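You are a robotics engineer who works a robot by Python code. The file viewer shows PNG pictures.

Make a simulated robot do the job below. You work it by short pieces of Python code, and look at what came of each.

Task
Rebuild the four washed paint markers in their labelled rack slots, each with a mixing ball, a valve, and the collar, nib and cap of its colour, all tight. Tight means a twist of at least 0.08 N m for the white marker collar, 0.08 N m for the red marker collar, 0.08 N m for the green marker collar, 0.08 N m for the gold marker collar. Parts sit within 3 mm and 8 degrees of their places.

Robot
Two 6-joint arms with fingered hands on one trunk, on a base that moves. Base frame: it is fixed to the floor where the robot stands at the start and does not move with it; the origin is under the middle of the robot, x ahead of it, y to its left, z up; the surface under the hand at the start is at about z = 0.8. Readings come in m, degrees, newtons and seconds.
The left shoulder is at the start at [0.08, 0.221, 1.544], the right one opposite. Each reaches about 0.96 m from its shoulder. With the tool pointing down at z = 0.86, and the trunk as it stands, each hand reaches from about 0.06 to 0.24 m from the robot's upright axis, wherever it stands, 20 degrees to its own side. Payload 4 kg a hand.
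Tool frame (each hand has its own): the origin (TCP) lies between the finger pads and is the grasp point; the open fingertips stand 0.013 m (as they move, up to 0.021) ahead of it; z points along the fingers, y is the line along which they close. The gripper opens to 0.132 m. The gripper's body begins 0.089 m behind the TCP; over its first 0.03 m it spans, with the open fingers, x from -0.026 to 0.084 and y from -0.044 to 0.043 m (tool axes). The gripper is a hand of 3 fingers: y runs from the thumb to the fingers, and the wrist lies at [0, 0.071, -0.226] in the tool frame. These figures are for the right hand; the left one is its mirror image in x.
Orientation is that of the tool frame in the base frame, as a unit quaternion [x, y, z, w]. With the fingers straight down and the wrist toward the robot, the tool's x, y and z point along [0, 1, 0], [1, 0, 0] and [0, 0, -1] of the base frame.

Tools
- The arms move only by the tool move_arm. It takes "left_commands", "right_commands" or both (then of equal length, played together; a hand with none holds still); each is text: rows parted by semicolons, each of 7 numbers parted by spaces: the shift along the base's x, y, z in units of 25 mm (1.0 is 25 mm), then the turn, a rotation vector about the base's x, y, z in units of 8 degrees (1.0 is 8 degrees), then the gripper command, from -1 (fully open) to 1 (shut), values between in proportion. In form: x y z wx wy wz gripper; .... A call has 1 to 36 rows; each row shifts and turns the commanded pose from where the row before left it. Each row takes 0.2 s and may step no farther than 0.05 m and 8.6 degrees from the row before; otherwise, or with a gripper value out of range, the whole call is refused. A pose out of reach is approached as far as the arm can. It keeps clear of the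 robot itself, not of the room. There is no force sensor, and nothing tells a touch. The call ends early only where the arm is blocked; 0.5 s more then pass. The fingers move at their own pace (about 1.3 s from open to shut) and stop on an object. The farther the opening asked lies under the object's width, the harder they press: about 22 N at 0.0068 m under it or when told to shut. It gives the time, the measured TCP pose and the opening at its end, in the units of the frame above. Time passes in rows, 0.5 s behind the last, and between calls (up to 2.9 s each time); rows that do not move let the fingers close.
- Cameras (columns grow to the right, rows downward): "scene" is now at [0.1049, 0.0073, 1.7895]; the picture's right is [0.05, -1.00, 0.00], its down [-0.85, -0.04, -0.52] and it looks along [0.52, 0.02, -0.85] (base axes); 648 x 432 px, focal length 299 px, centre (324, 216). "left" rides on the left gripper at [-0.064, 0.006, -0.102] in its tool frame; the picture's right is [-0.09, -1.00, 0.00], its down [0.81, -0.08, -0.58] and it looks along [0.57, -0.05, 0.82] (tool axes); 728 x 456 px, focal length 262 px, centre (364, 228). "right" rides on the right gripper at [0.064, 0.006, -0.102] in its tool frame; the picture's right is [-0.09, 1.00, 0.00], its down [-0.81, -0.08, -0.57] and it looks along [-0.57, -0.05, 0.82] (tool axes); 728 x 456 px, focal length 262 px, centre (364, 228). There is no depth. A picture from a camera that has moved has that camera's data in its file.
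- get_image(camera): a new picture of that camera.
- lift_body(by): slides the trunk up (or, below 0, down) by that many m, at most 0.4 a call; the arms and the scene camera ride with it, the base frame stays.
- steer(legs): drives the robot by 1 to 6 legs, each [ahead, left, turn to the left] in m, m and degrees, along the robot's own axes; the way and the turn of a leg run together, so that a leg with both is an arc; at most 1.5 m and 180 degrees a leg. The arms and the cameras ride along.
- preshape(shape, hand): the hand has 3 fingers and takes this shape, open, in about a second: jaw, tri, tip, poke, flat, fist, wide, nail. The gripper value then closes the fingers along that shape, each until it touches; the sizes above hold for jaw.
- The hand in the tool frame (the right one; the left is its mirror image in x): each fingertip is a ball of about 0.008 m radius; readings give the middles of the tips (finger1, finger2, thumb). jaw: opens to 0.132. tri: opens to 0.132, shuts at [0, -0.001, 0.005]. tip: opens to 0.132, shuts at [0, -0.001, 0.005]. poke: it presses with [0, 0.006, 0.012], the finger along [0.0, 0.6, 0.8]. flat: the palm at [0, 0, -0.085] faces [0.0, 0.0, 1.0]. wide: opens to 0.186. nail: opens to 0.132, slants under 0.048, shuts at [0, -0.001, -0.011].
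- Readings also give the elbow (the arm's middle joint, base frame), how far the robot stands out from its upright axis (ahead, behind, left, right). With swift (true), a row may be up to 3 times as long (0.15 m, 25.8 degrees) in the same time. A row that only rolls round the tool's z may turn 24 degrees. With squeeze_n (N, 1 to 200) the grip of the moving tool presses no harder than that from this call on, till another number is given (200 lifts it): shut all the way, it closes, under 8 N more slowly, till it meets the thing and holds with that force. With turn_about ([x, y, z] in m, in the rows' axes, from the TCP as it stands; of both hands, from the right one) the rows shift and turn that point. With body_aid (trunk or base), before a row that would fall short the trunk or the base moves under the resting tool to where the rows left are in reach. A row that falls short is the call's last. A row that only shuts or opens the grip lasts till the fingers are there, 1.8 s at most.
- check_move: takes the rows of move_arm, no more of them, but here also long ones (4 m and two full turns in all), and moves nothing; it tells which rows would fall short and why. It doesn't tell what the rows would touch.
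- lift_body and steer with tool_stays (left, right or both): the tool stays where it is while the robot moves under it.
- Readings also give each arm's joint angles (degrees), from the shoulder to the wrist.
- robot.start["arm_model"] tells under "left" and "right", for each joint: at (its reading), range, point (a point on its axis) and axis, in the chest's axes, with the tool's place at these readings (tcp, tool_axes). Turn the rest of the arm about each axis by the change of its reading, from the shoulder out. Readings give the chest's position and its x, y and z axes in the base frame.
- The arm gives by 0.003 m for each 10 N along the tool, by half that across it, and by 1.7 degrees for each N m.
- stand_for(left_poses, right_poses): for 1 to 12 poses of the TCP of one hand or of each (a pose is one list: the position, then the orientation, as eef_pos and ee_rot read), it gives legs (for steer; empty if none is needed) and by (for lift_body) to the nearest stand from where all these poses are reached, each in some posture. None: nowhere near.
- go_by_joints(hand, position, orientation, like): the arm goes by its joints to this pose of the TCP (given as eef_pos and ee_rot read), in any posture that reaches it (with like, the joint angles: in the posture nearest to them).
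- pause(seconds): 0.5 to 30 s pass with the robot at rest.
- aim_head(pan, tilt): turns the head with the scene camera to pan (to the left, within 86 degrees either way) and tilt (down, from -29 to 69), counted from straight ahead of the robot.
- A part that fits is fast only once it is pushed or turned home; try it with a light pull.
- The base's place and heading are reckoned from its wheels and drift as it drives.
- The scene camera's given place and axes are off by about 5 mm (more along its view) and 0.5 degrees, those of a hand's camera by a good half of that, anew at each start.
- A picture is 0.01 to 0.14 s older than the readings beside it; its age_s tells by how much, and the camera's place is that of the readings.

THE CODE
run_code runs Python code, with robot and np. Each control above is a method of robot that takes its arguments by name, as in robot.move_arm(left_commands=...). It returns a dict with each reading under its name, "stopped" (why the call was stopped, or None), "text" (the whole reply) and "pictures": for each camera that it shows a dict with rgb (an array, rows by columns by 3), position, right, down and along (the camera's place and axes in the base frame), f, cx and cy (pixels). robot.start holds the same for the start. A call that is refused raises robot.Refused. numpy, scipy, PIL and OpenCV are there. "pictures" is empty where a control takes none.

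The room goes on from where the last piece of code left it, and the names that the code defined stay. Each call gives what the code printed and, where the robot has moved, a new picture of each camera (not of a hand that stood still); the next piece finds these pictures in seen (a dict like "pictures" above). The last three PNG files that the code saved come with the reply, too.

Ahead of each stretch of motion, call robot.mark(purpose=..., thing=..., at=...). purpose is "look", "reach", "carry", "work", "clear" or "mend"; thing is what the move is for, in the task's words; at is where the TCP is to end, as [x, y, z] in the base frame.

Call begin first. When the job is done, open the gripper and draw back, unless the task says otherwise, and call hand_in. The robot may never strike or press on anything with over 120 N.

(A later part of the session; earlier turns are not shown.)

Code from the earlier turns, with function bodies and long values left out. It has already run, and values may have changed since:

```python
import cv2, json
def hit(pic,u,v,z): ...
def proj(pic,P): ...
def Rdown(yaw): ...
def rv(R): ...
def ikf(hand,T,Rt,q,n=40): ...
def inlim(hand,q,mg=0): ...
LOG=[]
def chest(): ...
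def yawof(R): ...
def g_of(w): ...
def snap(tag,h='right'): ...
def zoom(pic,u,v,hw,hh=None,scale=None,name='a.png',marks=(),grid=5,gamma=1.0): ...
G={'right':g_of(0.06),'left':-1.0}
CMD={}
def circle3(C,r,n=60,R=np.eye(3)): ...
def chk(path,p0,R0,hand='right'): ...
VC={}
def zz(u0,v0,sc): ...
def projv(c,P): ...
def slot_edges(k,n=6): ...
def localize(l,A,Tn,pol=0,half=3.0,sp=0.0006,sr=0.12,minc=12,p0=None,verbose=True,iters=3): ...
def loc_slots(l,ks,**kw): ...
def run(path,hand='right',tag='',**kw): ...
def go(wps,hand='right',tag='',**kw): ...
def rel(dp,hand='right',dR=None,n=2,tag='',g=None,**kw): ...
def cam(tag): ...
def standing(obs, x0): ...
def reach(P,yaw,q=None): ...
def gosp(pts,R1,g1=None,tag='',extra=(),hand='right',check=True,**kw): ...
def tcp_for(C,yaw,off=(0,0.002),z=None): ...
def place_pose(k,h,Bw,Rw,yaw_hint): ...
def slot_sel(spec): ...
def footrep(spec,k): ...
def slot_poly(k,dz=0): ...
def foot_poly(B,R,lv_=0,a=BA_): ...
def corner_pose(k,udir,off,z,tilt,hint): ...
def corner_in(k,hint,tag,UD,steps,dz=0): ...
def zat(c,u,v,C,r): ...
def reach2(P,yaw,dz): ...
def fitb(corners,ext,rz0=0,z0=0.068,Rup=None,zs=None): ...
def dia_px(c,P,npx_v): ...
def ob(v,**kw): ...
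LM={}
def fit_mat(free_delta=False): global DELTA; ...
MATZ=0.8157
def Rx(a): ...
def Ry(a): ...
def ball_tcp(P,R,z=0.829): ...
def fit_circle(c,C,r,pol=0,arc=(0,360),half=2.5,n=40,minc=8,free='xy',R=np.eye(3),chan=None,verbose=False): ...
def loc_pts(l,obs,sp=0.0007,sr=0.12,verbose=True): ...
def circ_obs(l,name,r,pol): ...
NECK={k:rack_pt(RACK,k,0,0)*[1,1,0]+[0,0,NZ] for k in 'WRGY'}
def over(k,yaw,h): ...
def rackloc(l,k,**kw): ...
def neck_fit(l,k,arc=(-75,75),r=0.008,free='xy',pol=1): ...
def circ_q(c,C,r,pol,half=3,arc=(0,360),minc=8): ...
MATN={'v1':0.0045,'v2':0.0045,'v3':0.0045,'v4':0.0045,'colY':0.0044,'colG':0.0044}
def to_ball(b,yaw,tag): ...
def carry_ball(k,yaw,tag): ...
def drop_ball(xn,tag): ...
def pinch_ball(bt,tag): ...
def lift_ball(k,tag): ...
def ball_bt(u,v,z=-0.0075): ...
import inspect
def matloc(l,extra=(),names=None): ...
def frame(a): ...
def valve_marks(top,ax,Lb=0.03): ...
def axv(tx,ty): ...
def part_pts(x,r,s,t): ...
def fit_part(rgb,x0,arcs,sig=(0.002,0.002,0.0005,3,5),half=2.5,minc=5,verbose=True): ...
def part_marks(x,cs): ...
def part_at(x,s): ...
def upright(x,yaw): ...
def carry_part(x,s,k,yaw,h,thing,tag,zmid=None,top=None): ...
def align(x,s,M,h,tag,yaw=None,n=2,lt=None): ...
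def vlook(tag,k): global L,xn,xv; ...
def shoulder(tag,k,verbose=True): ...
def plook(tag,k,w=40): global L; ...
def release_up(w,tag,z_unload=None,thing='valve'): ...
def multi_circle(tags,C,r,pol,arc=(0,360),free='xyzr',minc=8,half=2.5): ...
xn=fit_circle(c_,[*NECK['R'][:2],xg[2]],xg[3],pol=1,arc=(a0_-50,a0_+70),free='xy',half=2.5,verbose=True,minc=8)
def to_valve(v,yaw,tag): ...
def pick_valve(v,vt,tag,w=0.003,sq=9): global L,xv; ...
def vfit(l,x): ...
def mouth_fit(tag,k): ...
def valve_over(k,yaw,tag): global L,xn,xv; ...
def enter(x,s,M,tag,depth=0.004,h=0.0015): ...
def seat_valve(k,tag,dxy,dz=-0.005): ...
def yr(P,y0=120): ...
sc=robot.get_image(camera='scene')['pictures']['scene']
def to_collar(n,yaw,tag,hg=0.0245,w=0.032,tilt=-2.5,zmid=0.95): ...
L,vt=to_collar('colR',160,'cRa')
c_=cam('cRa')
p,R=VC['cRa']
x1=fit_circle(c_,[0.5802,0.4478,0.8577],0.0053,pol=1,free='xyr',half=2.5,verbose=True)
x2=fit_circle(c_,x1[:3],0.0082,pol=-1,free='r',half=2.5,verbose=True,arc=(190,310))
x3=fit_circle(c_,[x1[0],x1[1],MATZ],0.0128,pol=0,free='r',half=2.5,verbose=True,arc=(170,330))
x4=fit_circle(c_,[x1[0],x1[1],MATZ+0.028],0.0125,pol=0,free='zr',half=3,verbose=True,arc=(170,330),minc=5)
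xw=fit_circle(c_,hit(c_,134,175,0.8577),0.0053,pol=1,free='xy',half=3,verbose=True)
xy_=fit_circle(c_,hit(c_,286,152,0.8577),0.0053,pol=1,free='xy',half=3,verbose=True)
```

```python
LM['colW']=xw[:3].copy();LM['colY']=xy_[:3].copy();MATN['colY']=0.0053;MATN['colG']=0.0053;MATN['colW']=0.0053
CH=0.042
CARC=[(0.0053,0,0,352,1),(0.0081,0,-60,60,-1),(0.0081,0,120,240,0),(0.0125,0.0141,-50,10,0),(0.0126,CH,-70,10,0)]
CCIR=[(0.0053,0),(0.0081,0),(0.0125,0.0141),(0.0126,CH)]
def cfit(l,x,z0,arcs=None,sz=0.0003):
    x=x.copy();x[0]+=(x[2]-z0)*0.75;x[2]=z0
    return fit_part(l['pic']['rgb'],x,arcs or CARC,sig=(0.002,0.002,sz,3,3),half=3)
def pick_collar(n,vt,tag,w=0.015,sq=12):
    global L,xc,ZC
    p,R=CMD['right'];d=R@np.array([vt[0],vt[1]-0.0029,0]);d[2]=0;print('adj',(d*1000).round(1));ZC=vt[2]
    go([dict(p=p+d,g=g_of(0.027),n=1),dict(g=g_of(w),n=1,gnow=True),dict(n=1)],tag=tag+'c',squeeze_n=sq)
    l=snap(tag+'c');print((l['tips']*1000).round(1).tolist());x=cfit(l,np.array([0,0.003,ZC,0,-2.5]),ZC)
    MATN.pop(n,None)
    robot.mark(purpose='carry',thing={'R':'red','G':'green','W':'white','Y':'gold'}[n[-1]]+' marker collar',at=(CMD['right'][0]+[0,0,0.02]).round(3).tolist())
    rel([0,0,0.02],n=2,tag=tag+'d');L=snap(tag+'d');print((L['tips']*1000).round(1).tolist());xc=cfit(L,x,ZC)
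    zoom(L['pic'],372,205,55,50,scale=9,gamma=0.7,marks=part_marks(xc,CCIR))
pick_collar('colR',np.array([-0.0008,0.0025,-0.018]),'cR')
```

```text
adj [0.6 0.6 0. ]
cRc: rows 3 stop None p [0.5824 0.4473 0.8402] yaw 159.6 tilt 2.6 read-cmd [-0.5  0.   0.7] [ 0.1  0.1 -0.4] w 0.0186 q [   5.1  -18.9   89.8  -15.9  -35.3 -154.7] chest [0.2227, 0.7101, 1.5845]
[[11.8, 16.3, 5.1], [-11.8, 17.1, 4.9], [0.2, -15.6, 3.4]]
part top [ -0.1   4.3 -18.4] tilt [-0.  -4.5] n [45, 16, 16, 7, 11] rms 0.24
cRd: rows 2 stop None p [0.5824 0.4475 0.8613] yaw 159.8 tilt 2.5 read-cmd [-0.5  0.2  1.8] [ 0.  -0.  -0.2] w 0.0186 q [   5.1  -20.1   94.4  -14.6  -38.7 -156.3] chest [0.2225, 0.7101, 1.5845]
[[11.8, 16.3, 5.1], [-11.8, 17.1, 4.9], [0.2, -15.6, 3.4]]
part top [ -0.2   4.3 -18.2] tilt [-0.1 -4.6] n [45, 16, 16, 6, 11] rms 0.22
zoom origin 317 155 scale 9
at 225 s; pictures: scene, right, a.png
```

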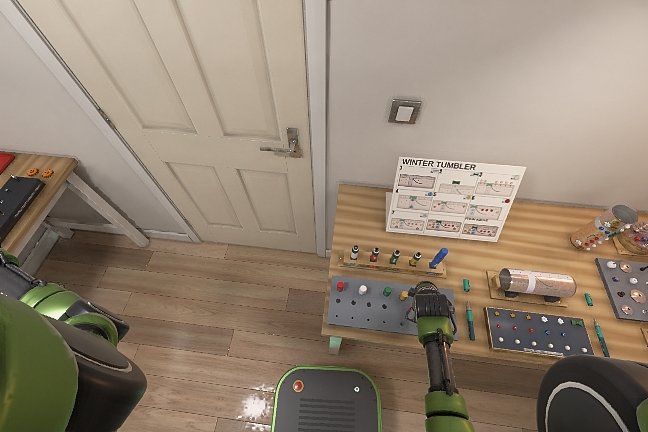

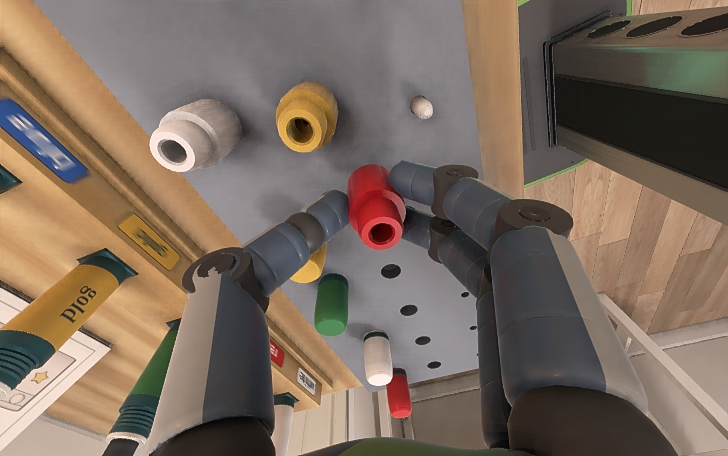

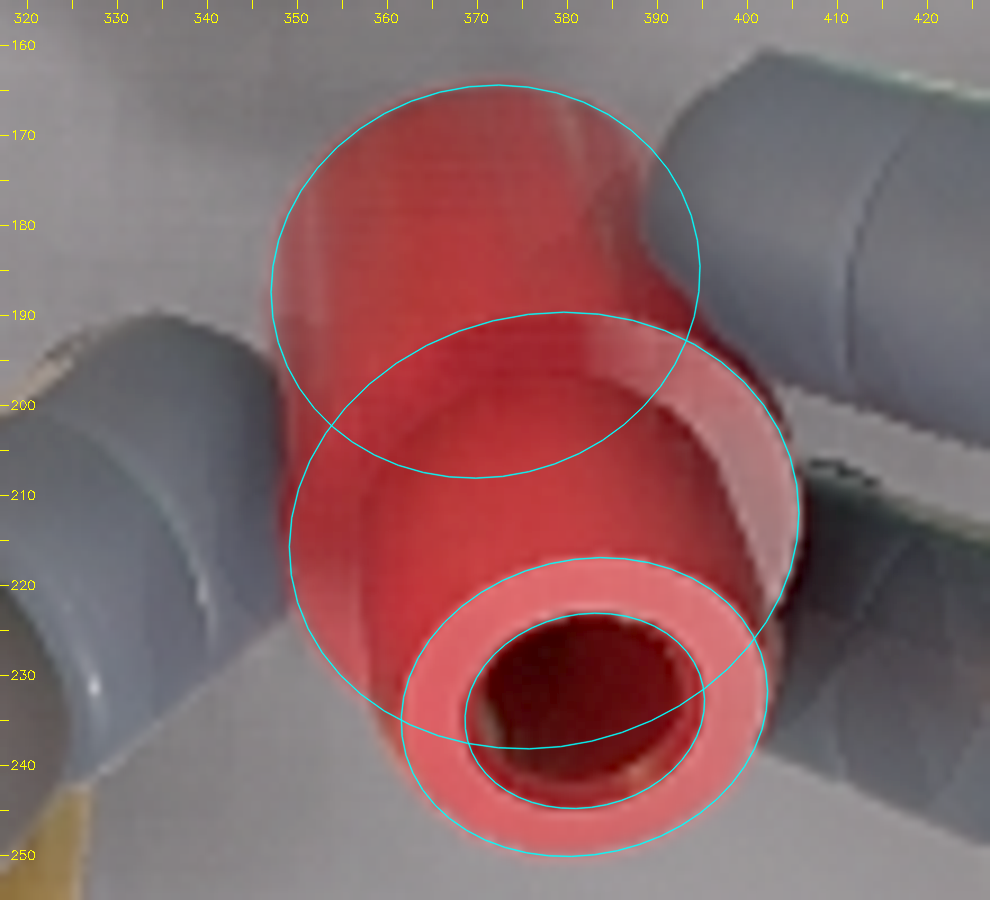

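```python
def Rz(a): return cv2.Rodrigues(np.array([0,0,np.radians(a)]))[0]
def yr2(k,zb,x,y0=120,mg=1.5):
    cp,cR=chest();R0=upright(x,0);b=part_at(x,CH)
    def sol(y,q): 
        R=Rz(y)@R0;return ikf('right',cR.T@(np.array([*NECK[k][:2],zb])-R@b-cp),cR.T@R,q,n=25)
    q,ok=sol(y0,np.array([-10,10,70,-25,-70,-110.]));out=[]
    for sg in(-1,1):
        qq=q.copy();y=y0;m6=0;m4=99
        while abs(y-y0)<400:
            q2,ok=sol(y+2*sg,qq)
            if not(ok and inlim('right',q2,mg)) or q2[2]<8: break
            qq=q2;y+=2*sg;m6=max(m6,abs(q2[4]));m4=min(m4,q2[2])
        out.append((y,qq.round(0).tolist(),round(m6),round(m4)))
    return out
for k in 'WRGY':
    for zb in (0.8905,0.897,0.921): print(k,zb,yr2(k,zb,xc))
def flange_fit(tag,k,z=0.9045,r=0.0094):
    c_=cam(tag);a0_=np.degrees(np.arctan2(*(c_['position']-NECK[k])[1::-1]))
    return fit_circle(c_,[*NECK[k][:2],z],r,pol=-1,arc=(a0_-65,a0_+65),free='xy',half=3.5,verbose=True,minc=10)
def collar_over(k,yaw,tag):
    global L,xc,xn
    L=carry_part(xc,CH,k,yaw,0.0165,{'R':'red','G':'green','W':'white','Y':'gold'}[k]+' marker collar',tag)
    xc=cfit(L,xc,ZC);xn=flange_fit(tag,k);c_=cam(tag)
    zoom(c_,372,190,50,55,scale=9,gamma=0.7,marks=part_marks(xc,CCIR[-1:])+[projv(c_,circle3(xn[:3],xn[3]))])
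    p,R=VC[tag];print('bottom-flange',((p+R@part_at(xc,CH)-xn[:3])*1000).round(1),(R@axv(*xc[3:])).round(3),'true-cmd',((p-CMD['right'][0])*1000).round(1));shoulder(tag,k)
collar_over('R',176,'cRe')
```

```text
W 0.8905 [(-156, [-17.0, 11.0, 72.0, 6.0, -48.0, 170.0], 108, 41), (190, [-18.0, 11.0, 72.0, -7.0, -48.0, -169.0], 77, 62)]
W 0.897 [(-156, [-17.0, 11.0, 73.0, 5.0, -49.0, 170.0], 109, 43), (190, [-18.0, 11.0, 73.0, -6.0, -49.0, -169.0], 78, 64)]
W 0.921 [(40, [-20.0, 28.0, 52.0, -13.0, -113.0, -22.0], 113, 52), (190, [-18.0, 10.0, 78.0, -6.0, -54.0, -170.0], 82, 69)]
R 0.8905 [(-162, [-9.0, 7.0, 76.0, 7.0, -49.0, 168.0], 111, 50), (182, [-11.0, 7.0, 76.0, -7.0, -49.0, -169.0], 74, 69)]
R 0.897 [(-162, [-9.0, 7.0, 78.0, 7.0, -50.0, 168.0], 113, 52), (182, [-11.0, 7.0, 78.0, -6.0, -50.0, -169.0], 75, 71)]
R 0.921 [(44, [-13.0, 22.0, 61.0, -19.0, -113.0, -34.0], 113, 61), (182, [-11.0, 7.0, 83.0, -6.0, -54.0, -170.0], 79, 76)]
G 0.8905 [(-172, [-0.0, 6.0, 79.0, 6.0, -49.0, 170.0], 113, 54), (174, [-2.0, 6.0, 79.0, -6.0, -50.0, -170.0], 70, 74)]
G 0.897 [(16, [-3.0, 23.0, 56.0, -8.0, -113.0, -14.0], 113, 56), (174, [-2.0, 5.0, 80.0, -6.0, -51.0, -170.0], 71, 75)]
G 0.921 [(40, [-5.0, 20.0, 65.0, -21.0, -113.0, -39.0], 113, 65), (174, [-2.0, 5.0, 85.0, -6.0, -55.0, -170.0], 75, 80)]
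Y 0.8905 [(-180, [9.0, 5.0, 79.0, 6.0, -50.0, 169.0], 113, 54), (164, [7.0, 5.0, 79.0, -7.0, -50.0, -168.0], 66, 75)]
Y 0.897 [(10, [6.0, 22.0, 57.0, -10.0, -113.0, -17.0], 113, 57), (164, [7.0, 5.0, 80.0, -7.0, -51.0, -168.0], 67, 77)]
Y 0.921 [(32, [4.0, 19.0, 65.0, -22.0, -113.0, -40.0], 113, 65), (164, [7.0, 5.0, 85.0, -7.0, -55.0, -169.0], 70, 81)]
cRe: rows 14 stop None p [0.7677 0.5657 0.9445] yaw 175.8 tilt 5.0 read-cmd [1.  1.1 0. ] [ 0.2  0.4 -0.2] w 0.0185 q [ -11.     6.4   83.4  -10.2  -55.8 -161.7] chest [0.224, 0.7093, 1.5839]
[[ 0.0122  0.0161  0.0052]
 [-0.0127  0.0153  0.0047]
 [-0.0004 -0.0171  0.0042]]
cRe loc n 17 of 24 rms px 0.78 corr mm [ 0.  -0.2 -0. ] [-0.01 -0.    0.02]
part top [ -0.2   3.  -18.9] tilt [ 1.7 -2.5] n [45, 16, 16, 8, 11] rms 0.41
circle [0.7644 0.5644 0.9045 0.0094] n 40 rms 0.12
zoom origin 322 135 scale 9
bottom-flange [ 0.1  0.6 17.2] [-0.043 -0.023 -0.999] true-cmd [0.9 1.1 0.1]
shoulder off [1.1 1.1]
at 228 s; pictures: scene, right, a.png
```

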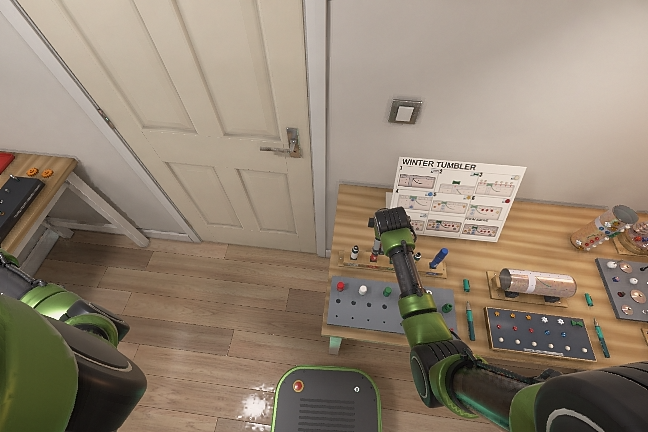

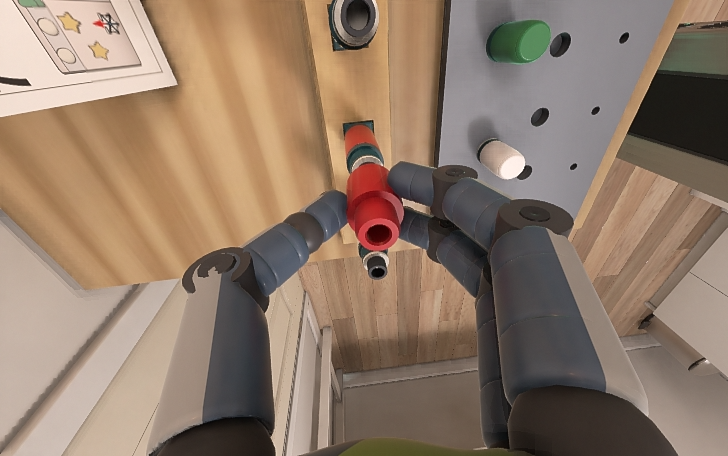

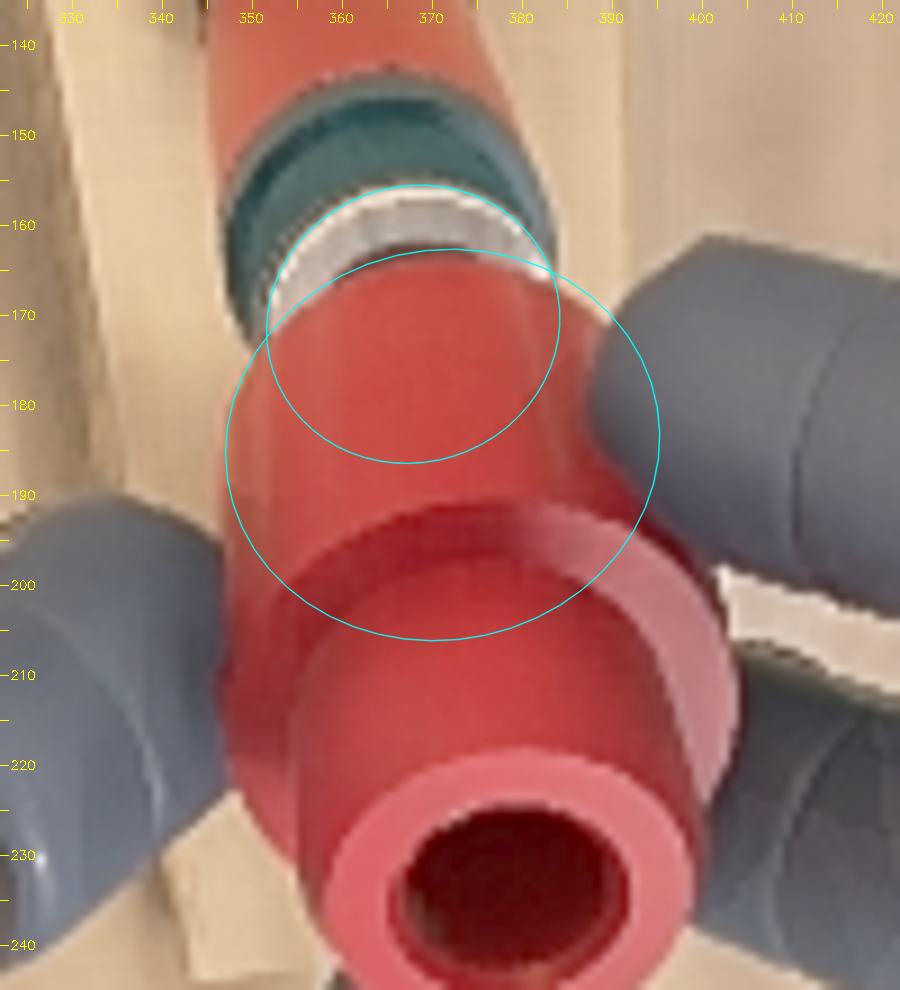

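```python
src=inspect.getsource(fit_part).replace("for r,s,t0,t1,pol in arcs:","for r,s,t0,t1,pol,*ch in arcs:").replace("pol=pol);ok","pol=pol,chan=ch[0] if ch else None);ok")
exec(src)
CHAN={'R':[1,-.5,-.5],'G':[-.7,1,-.3],'Y':[.6,.4,-1],'W':[.6,.3,.1]}
def carcs(k): return CARC[:-1]+[(0.0126,CH,-60,35,-1,CHAN[k])]
def creport(tag,k):
    global xc
    xc=cfit(L,xc,ZC,carcs(k),sz=0.0001);c_=cam(tag)
    zoom(c_,372,195,50,58,scale=8,gamma=0.7,marks=part_marks(xc,CCIR)+[projv(c_,circle3(xn[:3],xn[3]))])
    p,R=VC[tag];b=p+R@part_at(xc,CH);print('bottom z',b[2].round(4),'bottom-flange',((b-xn[:3])*1000).round(1),(R@axv(*xc[3:])).round(3),'true-cmd',((p-CMD['right'][0])*1000).round(1))
ZC=-0.0183
creport('cRe','R')
```

```text
part top [ -0.5   3.  -18.4] tilt [ 1. -3.] n [45, 16, 16, 8, 12] rms 0.31
zoom origin 322 137 scale 8
bottom z 0.9212 bottom-flange [ 0.5  1.4 16.7] [-0.034 -0.012 -0.999] true-cmd [0.9 1.1 0.1]
at 228 s; pictures: a.png
```

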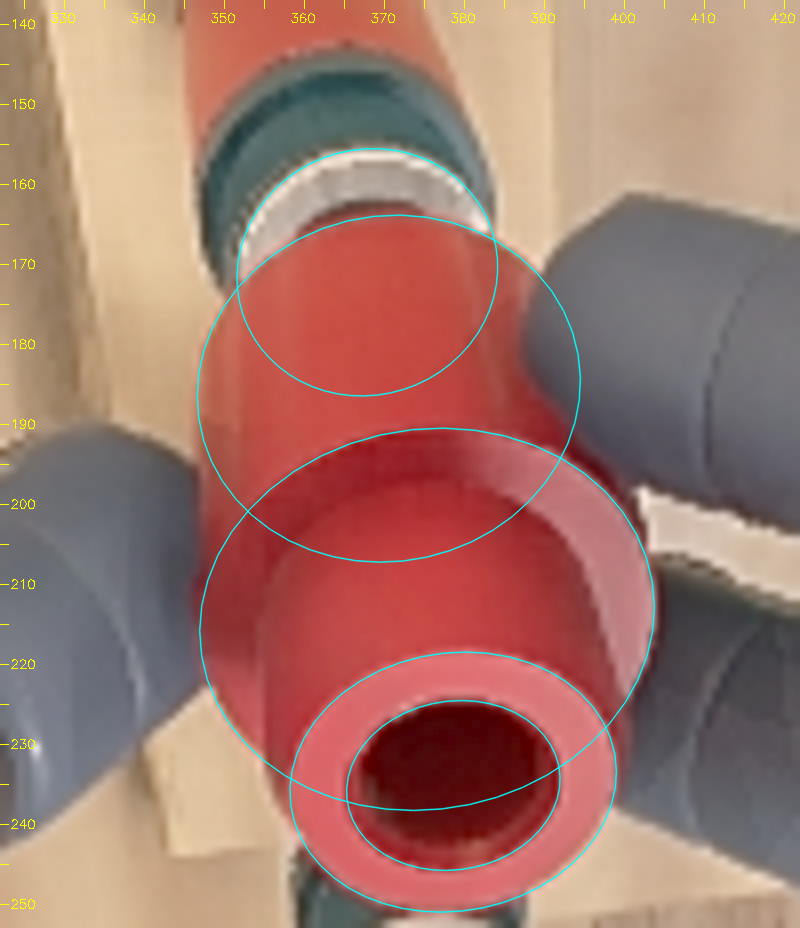

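```python
def lower_collar(k,tag,z1=0.9085,z2=0.902):
    global L
    pv,Rv=VC[L['tag']];pc,Rc=CMD['right'];off=pv-pc
    Rt=upright(xc,yawof(Rv));dR=Rt@Rv.T;T=np.array([xn[0],xn[1],z1])-Rt@part_at(xc,CH)
    T=T-np.array([0.6*off[0],0.6*off[1],0.0006]);print('shift',((T-pc)*1000).round(1),np.degrees(rv(dR)).round(1))
    robot.mark(purpose='carry',thing={'R':'red','G':'green','W':'white','Y':'gold'}[k]+' marker collar',at=(T-[0,0,0.014]).round(3).tolist())
    go([dict(p=T,R=dR@Rc,n=3),dict(p=T-[0,0,z1-z2],n=2)],tag=tag)
    L=snap(tag);rackloc(L,k);creport(tag,k);shoulder(tag,k)
lower_collar('R','cRf')
```

```text
shift [ -0.9  -1.2 -13.1] [ 0.7 -2.  -0. ]
cRf: rows 5 stop None p [0.7677 0.5634 0.9252] yaw 175.9 tilt 3.1 read-cmd [ 1.9 -0.   0.3] [-0.1  0.3 -0.1] w 0.0181 q [ -10.6    5.5   81.   -10.6  -50.7 -160.9] chest [0.2241, 0.7094, 1.5839]
cRf loc n 17 of 24 rms px 0.91 corr mm [-0.2  0.   0. ] [0.   0.01 0.03]
part top [ -0.1   2.8 -18.3] tilt [ 0.5 -2.2] n [45, 16, 15, 8, 12] rms 0.38
zoom origin 322 137 scale 8
bottom z 0.9018 bottom-flange [ 0.4 -0.3 -2.7] [-0.014  0.006 -1.   ] true-cmd [1.4 0.4 0.5]
shoulder off [0.5 1.3]
at 230 s; pictures: scene, right, a.png
```

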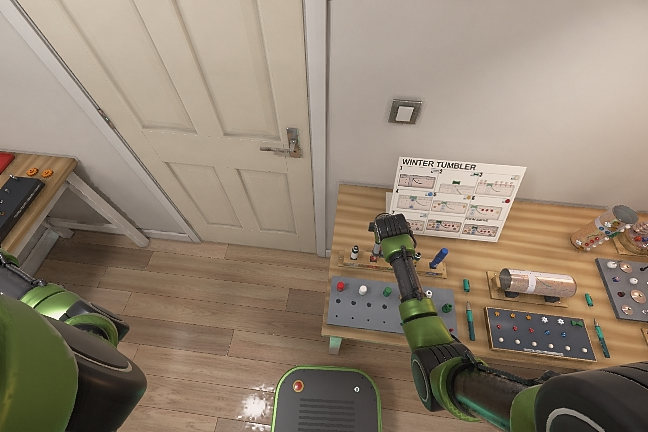

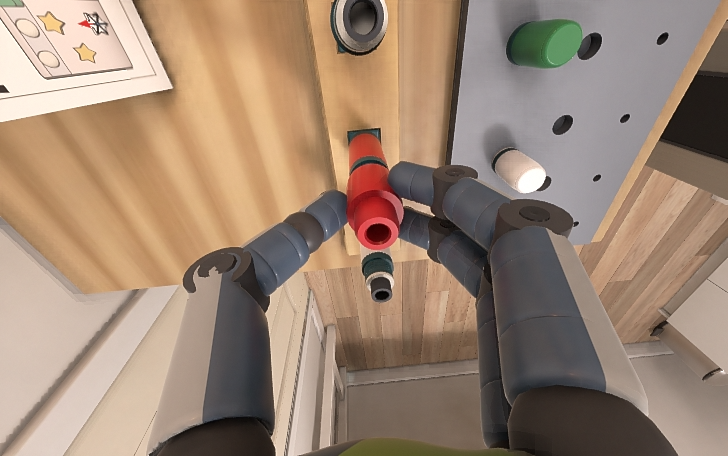

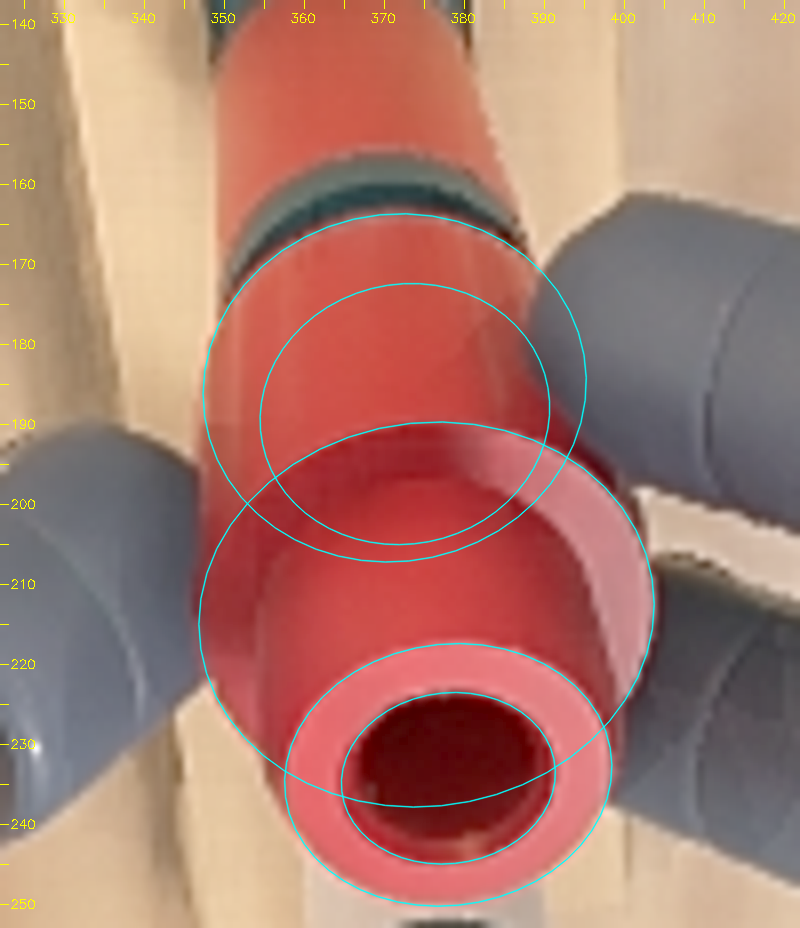

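```python
def clook(tag,k):
    global L
    L=snap(tag);rackloc(L,k);creport(tag,k);shoulder(tag,k);pv,Rv=VC[tag]
    print('yaw lag',np.degrees(rv(Rv@CMD['right'][1].T)).round(2),(L['tips']*1000).round(1).tolist())
rel([-0.0005,0.0002,-0.008],n=3,tag='cRg');clook('cRg','R')
```

```text
cRg: rows 3 stop None p [0.766  0.5643 0.9196] yaw 175.8 tilt 2.9 read-cmd [0.7 0.7 2.7] [ 0.1  0.1 -0.2] w 0.0184 q [ -10.7    5.7   79.7  -10.9  -49.5 -160.5] chest [0.2213, 0.7107, 1.5835]
cRg loc n 15 of 24 rms px 0.75 corr mm [-0.  -0.2 -0.1] [-0.01  0.   -0.02]
part top [ -0.8   3.1 -19. ] tilt [ 1.4 -2.4] n [45, 16, 16, 7, 12] rms 0.21
zoom origin 322 137 scale 8
bottom z 0.8969 bottom-flange [-0.2  0.9 -7.6] [-0.007 -0.009 -1.   ] true-cmd [1.3 1.4 2.9]
shoulder off [0.6 2.4]
yaw lag [ 0.06  0.08 -0.17] [[12.1, 17.3, 4.3], [-12.7, 15.3, 4.7], [-0.4, -17.1, 4.2]]
at 231 s; pictures: scene, right, a.png
```

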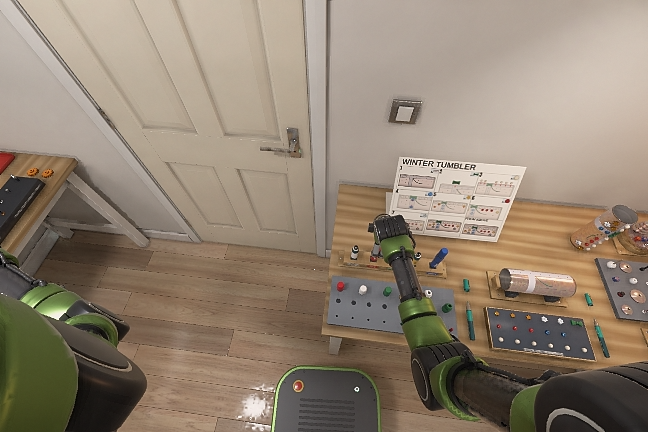

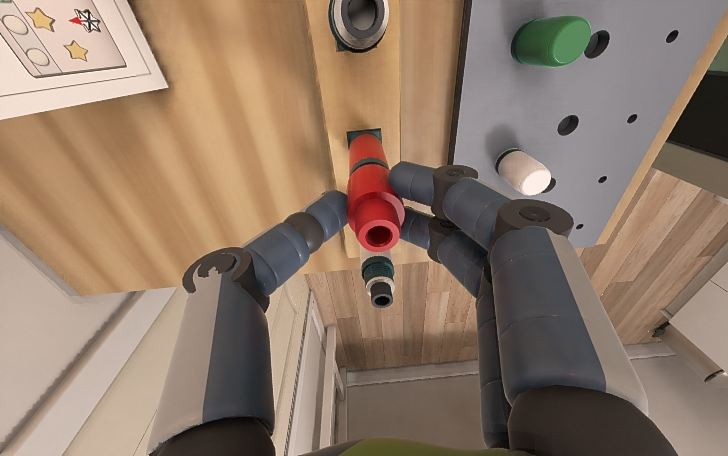

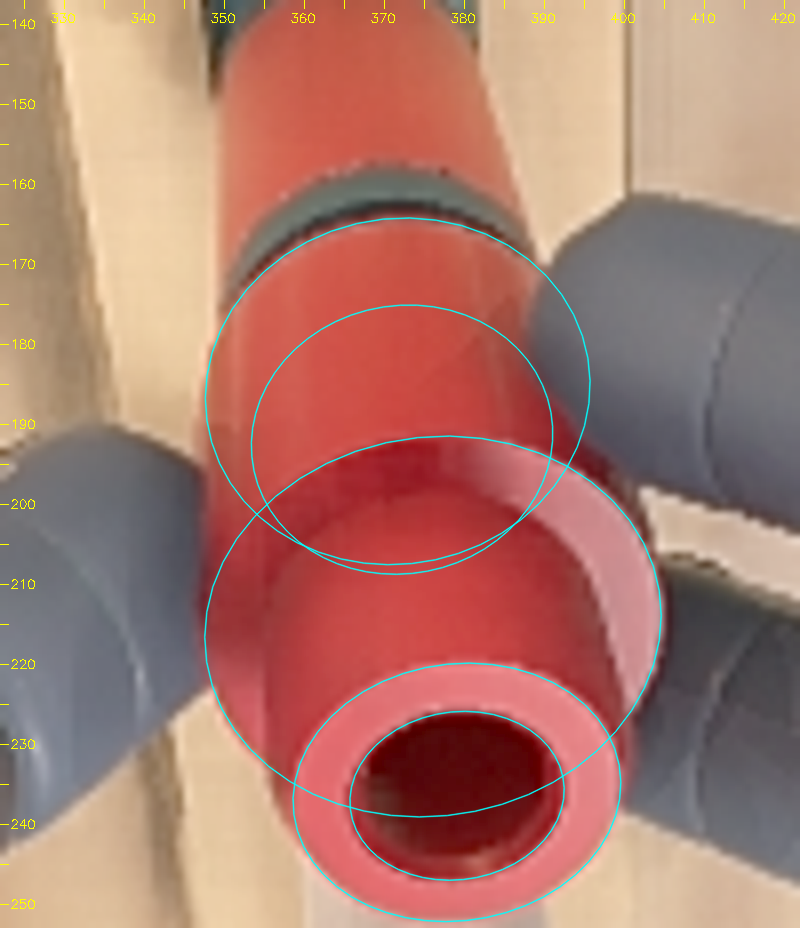

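```python
def twist(deg,dz,tag,piv,axis_xy=None,n=None,step=8.0,g=None,**kw):
    """turn about the vertical through the tool point piv; the pivot drifts to axis_xy in the first rows"""
    p0,R0=CMD['right'];c0=p0+R0@piv;c1=c0.copy()
    if axis_xy is not None: c1[:2]=axis_xy
    n=n or int(np.ceil(abs(deg)/step))+1
    w=np.ones(n)
    if n>3: w[0]=w[-1]=0.5
    ts=np.cumsum(w)/w.sum();path=[]
    for i,t in enumerate(ts):
        R=Rz(deg*t)@R0;c=c0+(c1-c0)*min(1,(i+1)/3)+[0,0,dz*t];path.append((c-R@piv,R,G['right'] if g is None else g))
    for i in range(0,len(path),36):
        seg=path[i:i+36]
        if not chk(seg,*CMD['right']): raise RuntimeError('unreachable')
        r=run(seg,'right',tag,**kw)
    return r
PIV=part_at(xc,0.0235)
robot.mark(purpose='work',thing='red marker collar',at=[0.764,0.565,0.914])
twist(-88,-0.0003,'cRh',PIV,[0.7636,0.5646]);clook('cRh','R')
```

```text
cRh: rows 12 stop None p [0.7649 0.5639 0.9199] yaw 88.1 tilt 2.9 read-cmd [1.6 1.6 3.3] [ 0.1 -0.2  0. ] w 0.0199 q [-16.2  17.1  64.5 -35.3 -93.2 -69.8] chest [0.223, 0.7089, 1.585]
cRh loc n 21 of 24 rms px 0.55 corr mm [-0.2 -0.   0.2] [-0.01  0.01 -0.  ]
part top [ -0.9   3.2 -19.1] tilt [ 1.8 -2.8] n [39, 16, 16, 7, 12] rms 0.33
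zoom origin 322 137 scale 8
bottom z 0.8973 bottom-flange [ 0.2  0.8 -7.2] [-0.015 -0.003 -1.   ] true-cmd [1.3 0.7 3.4]
shoulder off [3.1 0.1]
yaw lag [-0.09 -0.22  0.03] [[12.3, 16.9, 3.3], [-12.2, 16.3, 4.4], [-0.3, -16.2, 2.9]]
at 234 s; pictures: scene, right, a.png
```

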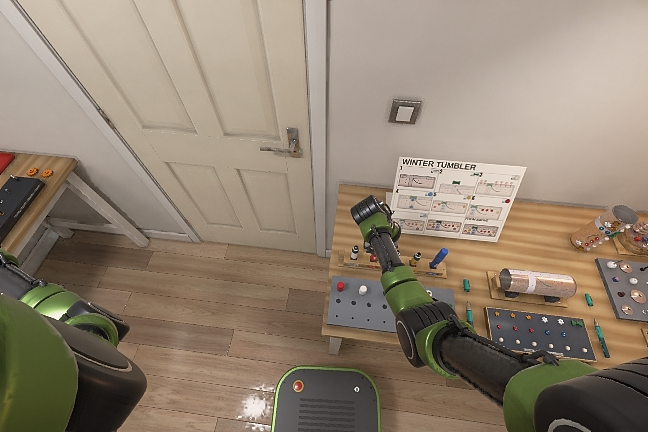

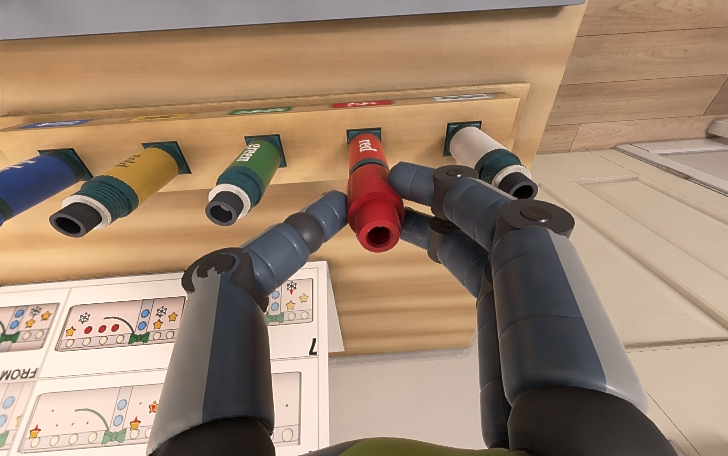

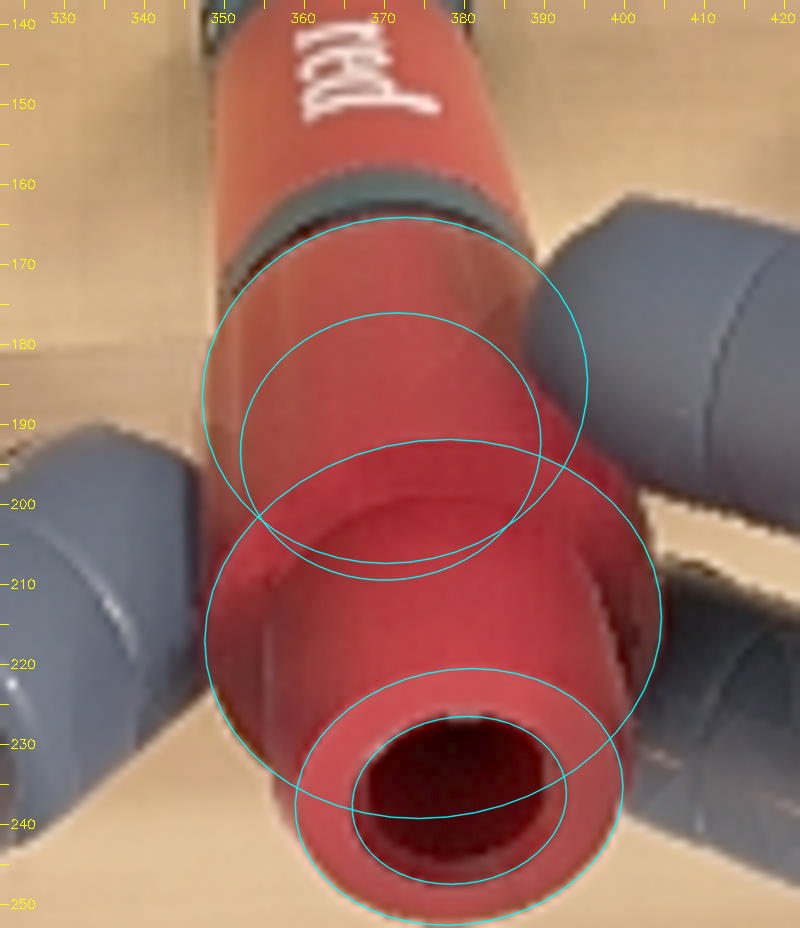

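```python
twist(-120,-0.0003,'cRi',PIV,[0.7634,0.5646]);clook('cRi','R')
```

```text
cRi: rows 16 stop None p [0.7621 0.5674 0.9188] yaw -31.8 tilt 3.0 read-cmd [0.5 1.3 2.5] [-0.4  0.1  0.1] w 0.0197 q [  -5.6   24.5   53.2   22.1 -107.9   38.9] chest [0.2232, 0.7087, 1.585]
cRi loc n 10 of 24 rms px 1.07 corr mm [ 0.8 -1.5  0.3] [-0.03 -0.03  0.13]
part top [ -0.8   3.4 -19.2] tilt [ 1.2 -3.2] n [45, 16, 16, 8, 12] rms 0.4
zoom origin 322 137 scale 8
bottom z 0.8961 bottom-flange [ 0.3 -0.3 -8.4] [-0.005  0.006 -1.   ] true-cmd [ 1.5 -0.5  2.5]
shoulder off [-1.3 -1.3]
yaw lag [-0.27  0.16  0.32] [[12.3, 16.9, 3.3], [-12.2, 16.3, 4.4], [-0.3, -16.2, 2.9]]
at 237 s; pictures: scene, right, a.png
```

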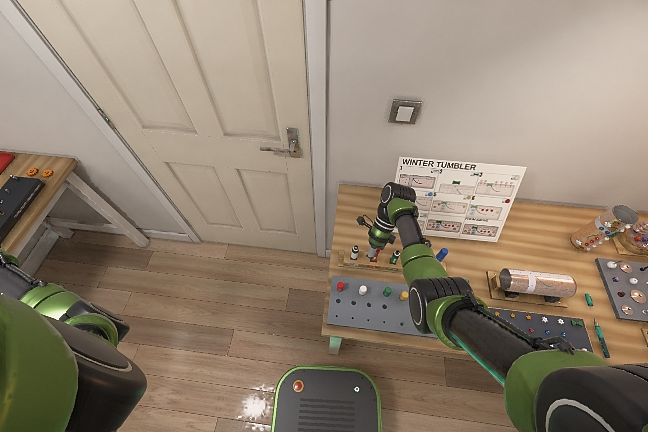

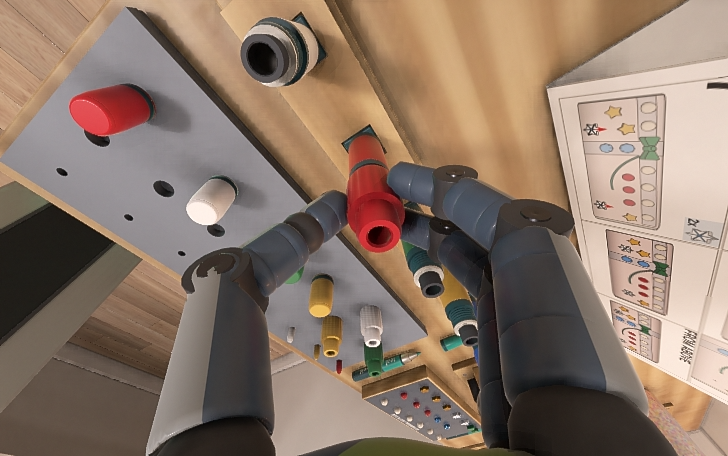

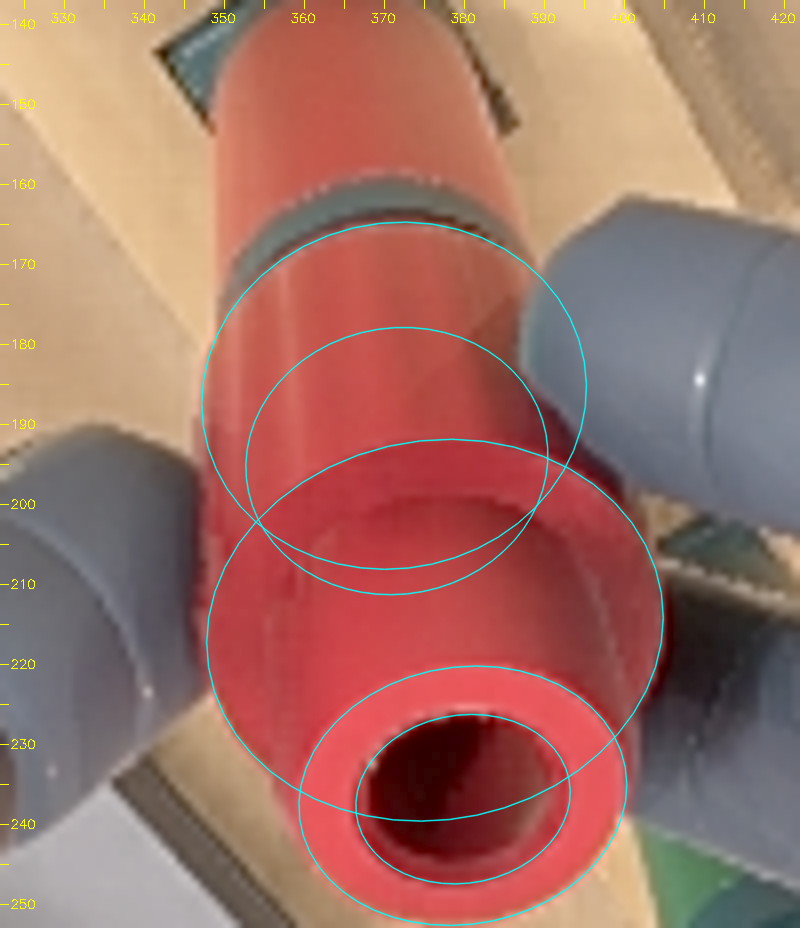

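```python
B=np.array([0.7481,0.3558])
c_=cam('v3e')
ms=[projv(c_,circle3([*B,z],r)) for z,r in ((0.8835,0.011),(0.8905,0.0126),(0.8965,0.0126),(0.9185,0.0125))]
zoom(c_,75,165,75,60,scale=7,gamma=0.6,marks=ms)
zoom(c_,75,165,75,60,scale=7,gamma=0.6,name='b.png')
c_=cam('cRh');Y=NECK['Y'][:2];u=proj(c_,[*Y,0.895])
zoom(c_,u[0],u[1],60,50,scale=8,gamma=0.7,name='c.png',marks=[projv(c_,circle3([*Y,z],r)) for z,r in ((0.8835,0.011),(0.8905,0.011),(0.9045,0.0094))])
```

```text
zoom origin 0 105 scale 7
zoom origin 0 105 scale 7
zoom origin 44 152 scale 8
at 237 s; pictures: a.png, b.png, c.png
```

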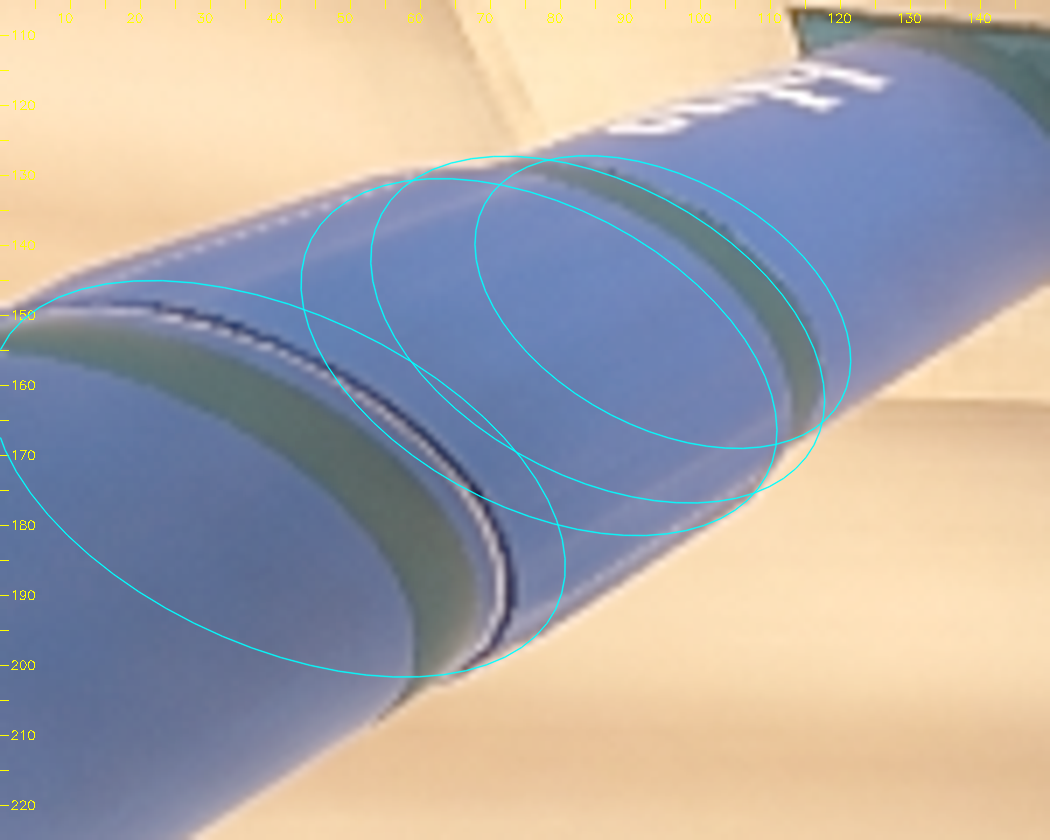

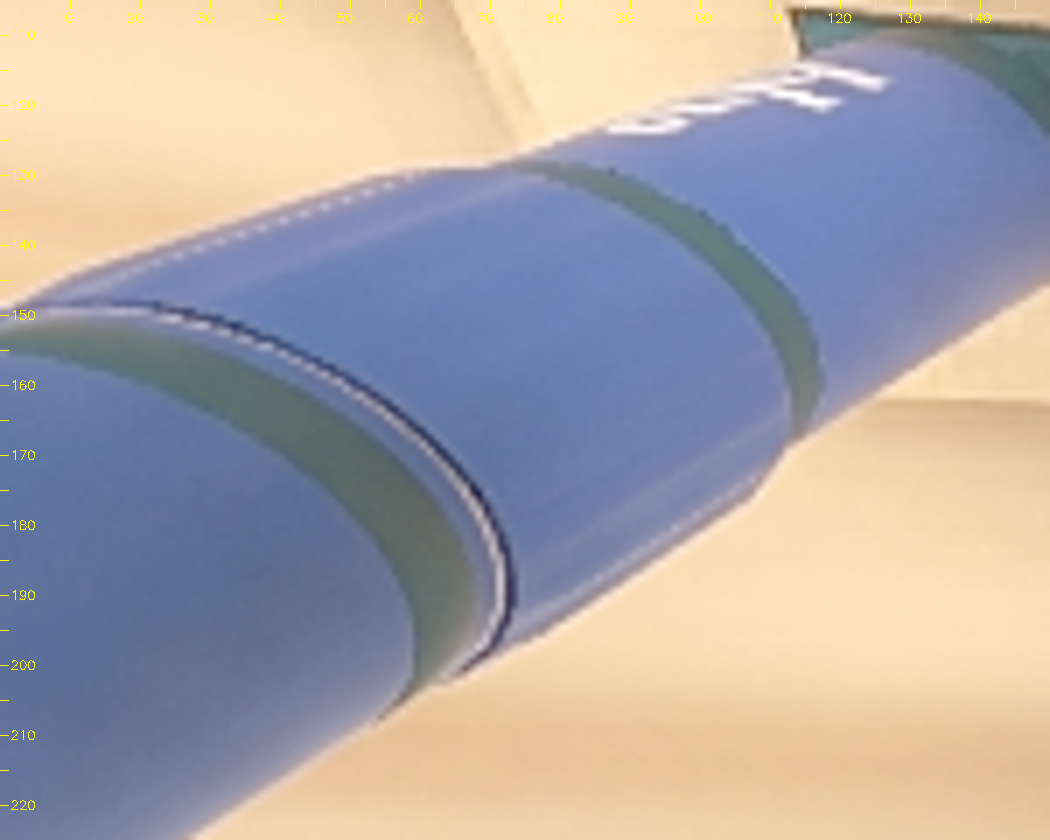

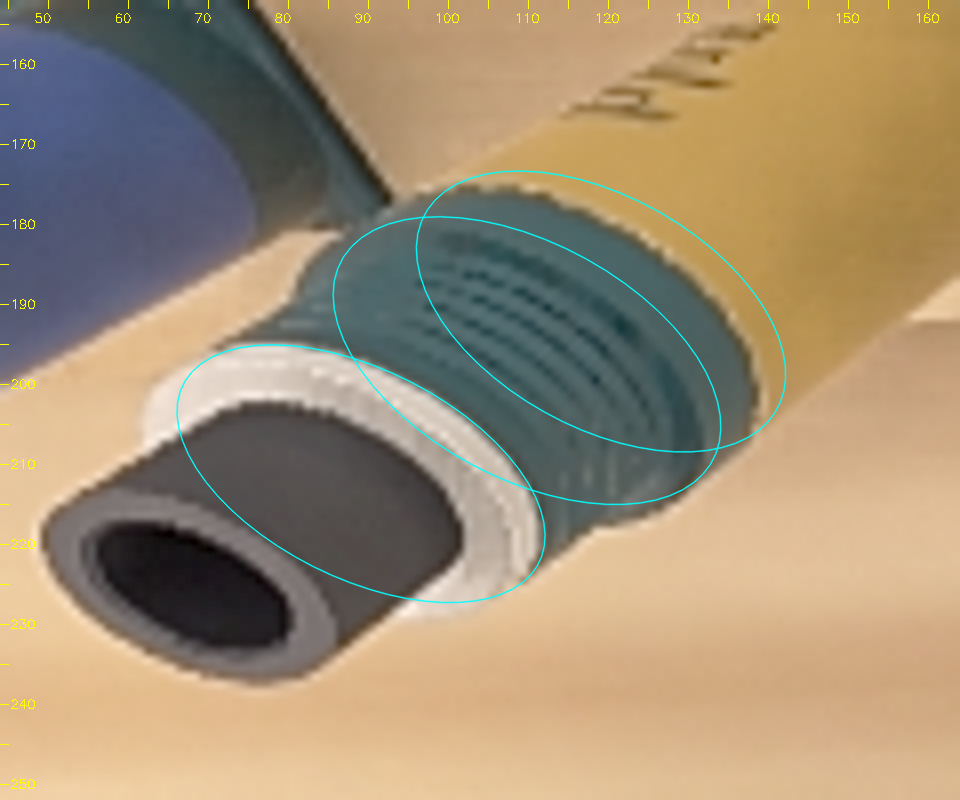

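```python
def near(c_,P): return np.degrees(np.arctan2(*(c_['position']-np.array(P))[1::-1]))
for t in ('v3e','v3f','v3h'):
    c_=cam(t);a=near(c_,[*B,0.89])
    x1=fit_circle(c_,[*B,0.8868],0.011,pol=1,arc=(a-55,a+55),free='z',half=2.5,chan=[0,-.5,1],minc=4)
    x2=fit_circle(c_,[*B,0.8945],0.0126,pol=-1,arc=(a-45,a+45),free='z',half=2.5,chan=[0,-.5,1],minc=4)
    print(t,x1[2].round(4),x2[2].round(4),((x2[2]-x1[2])*1000).round(1))
def gap(tag,k,x):
    c_=cam(tag);p,R=VC[tag];b=p+R@part_at(x,CH);a=near(c_,b);ax=R@axv(*x[3:])
    c0=b+ax*(b[2]-0.8868)
    x1=fit_circle(c_,c0,0.011,pol=1,arc=(a-45,a+45),free='z',half=2.5,chan=CHAN[k],minc=4)
    return (b[2]-x1[2])*1000
for t in ('cRf','cRg','cRh','cRi'):
    l=[l for l in LOG if l['tag']==t][-1];x=cfit(l,xc,-0.0188,carcs('R'),sz=0.0003);print(t,'gap',gap(t,'R',x).round(1))
```

```text
v3e 0.8873 0.8942 6.9
v3f 0.8863 0.8931 6.8
v3h 0.886 0.8929 6.8
part top [ -0.1   2.8 -18.4] tilt [ 0.4 -2.2] n [45, 16, 15, 8, 12] rms 0.38
cRf gap 15.4
part top [ -0.6   3.1 -19.2] tilt [ 1.3 -2.5] n [45, 16, 16, 7, 12] rms 0.2
cRg gap 12.7
part top [ -0.7   3.2 -19.4] tilt [ 1.7 -2.8] n [41, 16, 16, 7, 12] rms 0.32
cRh gap 12.1
part top [ -0.6   3.4 -19.4] tilt [ 1.1 -3.1] n [45, 16, 16, 8, 12] rms 0.4
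cRi gap 11.4
at 237 s; pictures: none, as the robot has not moved
```

```python
def clook(tag,k,zoomit=True):
    global L,xc,ZC
    L=snap(tag);rackloc(L,k);xc=cfit(L,xc,ZC,carcs(k),sz=0.0004);c_=cam(tag);p,R=VC[tag];b=p+R@part_at(xc,CH)
    if zoomit: zoom(c_,372,195,50,58,scale=8,gamma=0.7,marks=part_marks(xc,CCIR[-1:]))
    print('bottom',b.round(4),'off',((b-NECK[k])[:2]*1000).round(1),'gap',gap(tag,k,xc).round(1),(R@axv(*xc[3:])).round(3),'true-cmd',((p-CMD['right'][0])*1000).round(1))
    print('lag',np.degrees(rv(R@CMD['right'][1].T)).round(2),(L['tips']*1000).round(1).tolist())
ZC=-0.0194
twist(-128,-0.0004,'cRj',PIV,[0.7634,0.5650]);clook('cRj','R')
```

```text
cRj: rows 17 stop None p [0.7668 0.5669 0.9181] yaw -159.8 tilt 2.9 read-cmd [1.1 1.3 2.2] [0.  0.1 0.2] w 0.019 q [ -7.4   5.7  79.5  11.3 -49.2 162.9] chest [0.2232, 0.7085, 1.585]
cRj loc n 14 of 24 rms px 0.56 corr mm [-0.4 -0.1  0. ] [-0.02  0.02 -0.07]
part top [ -0.3   3.  -19.5] tilt [ 1.3 -2.3] n [45, 16, 16, 8, 12] rms 0.22
zoom origin 322 137 scale 8
bottom [0.764  0.5658 0.8958] off [0.1 0.7] gap 11.2 [-0.004 -0.01  -1.   ] true-cmd [0.4 1.3 2.3]
lag [0.1  0.08 0.16] [[11.6, 15.9, 6.1], [-12.2, 16.3, 4.4], [-0.3, -17.6, 3.5]]
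at 241 s; pictures: scene, right, a.png
```

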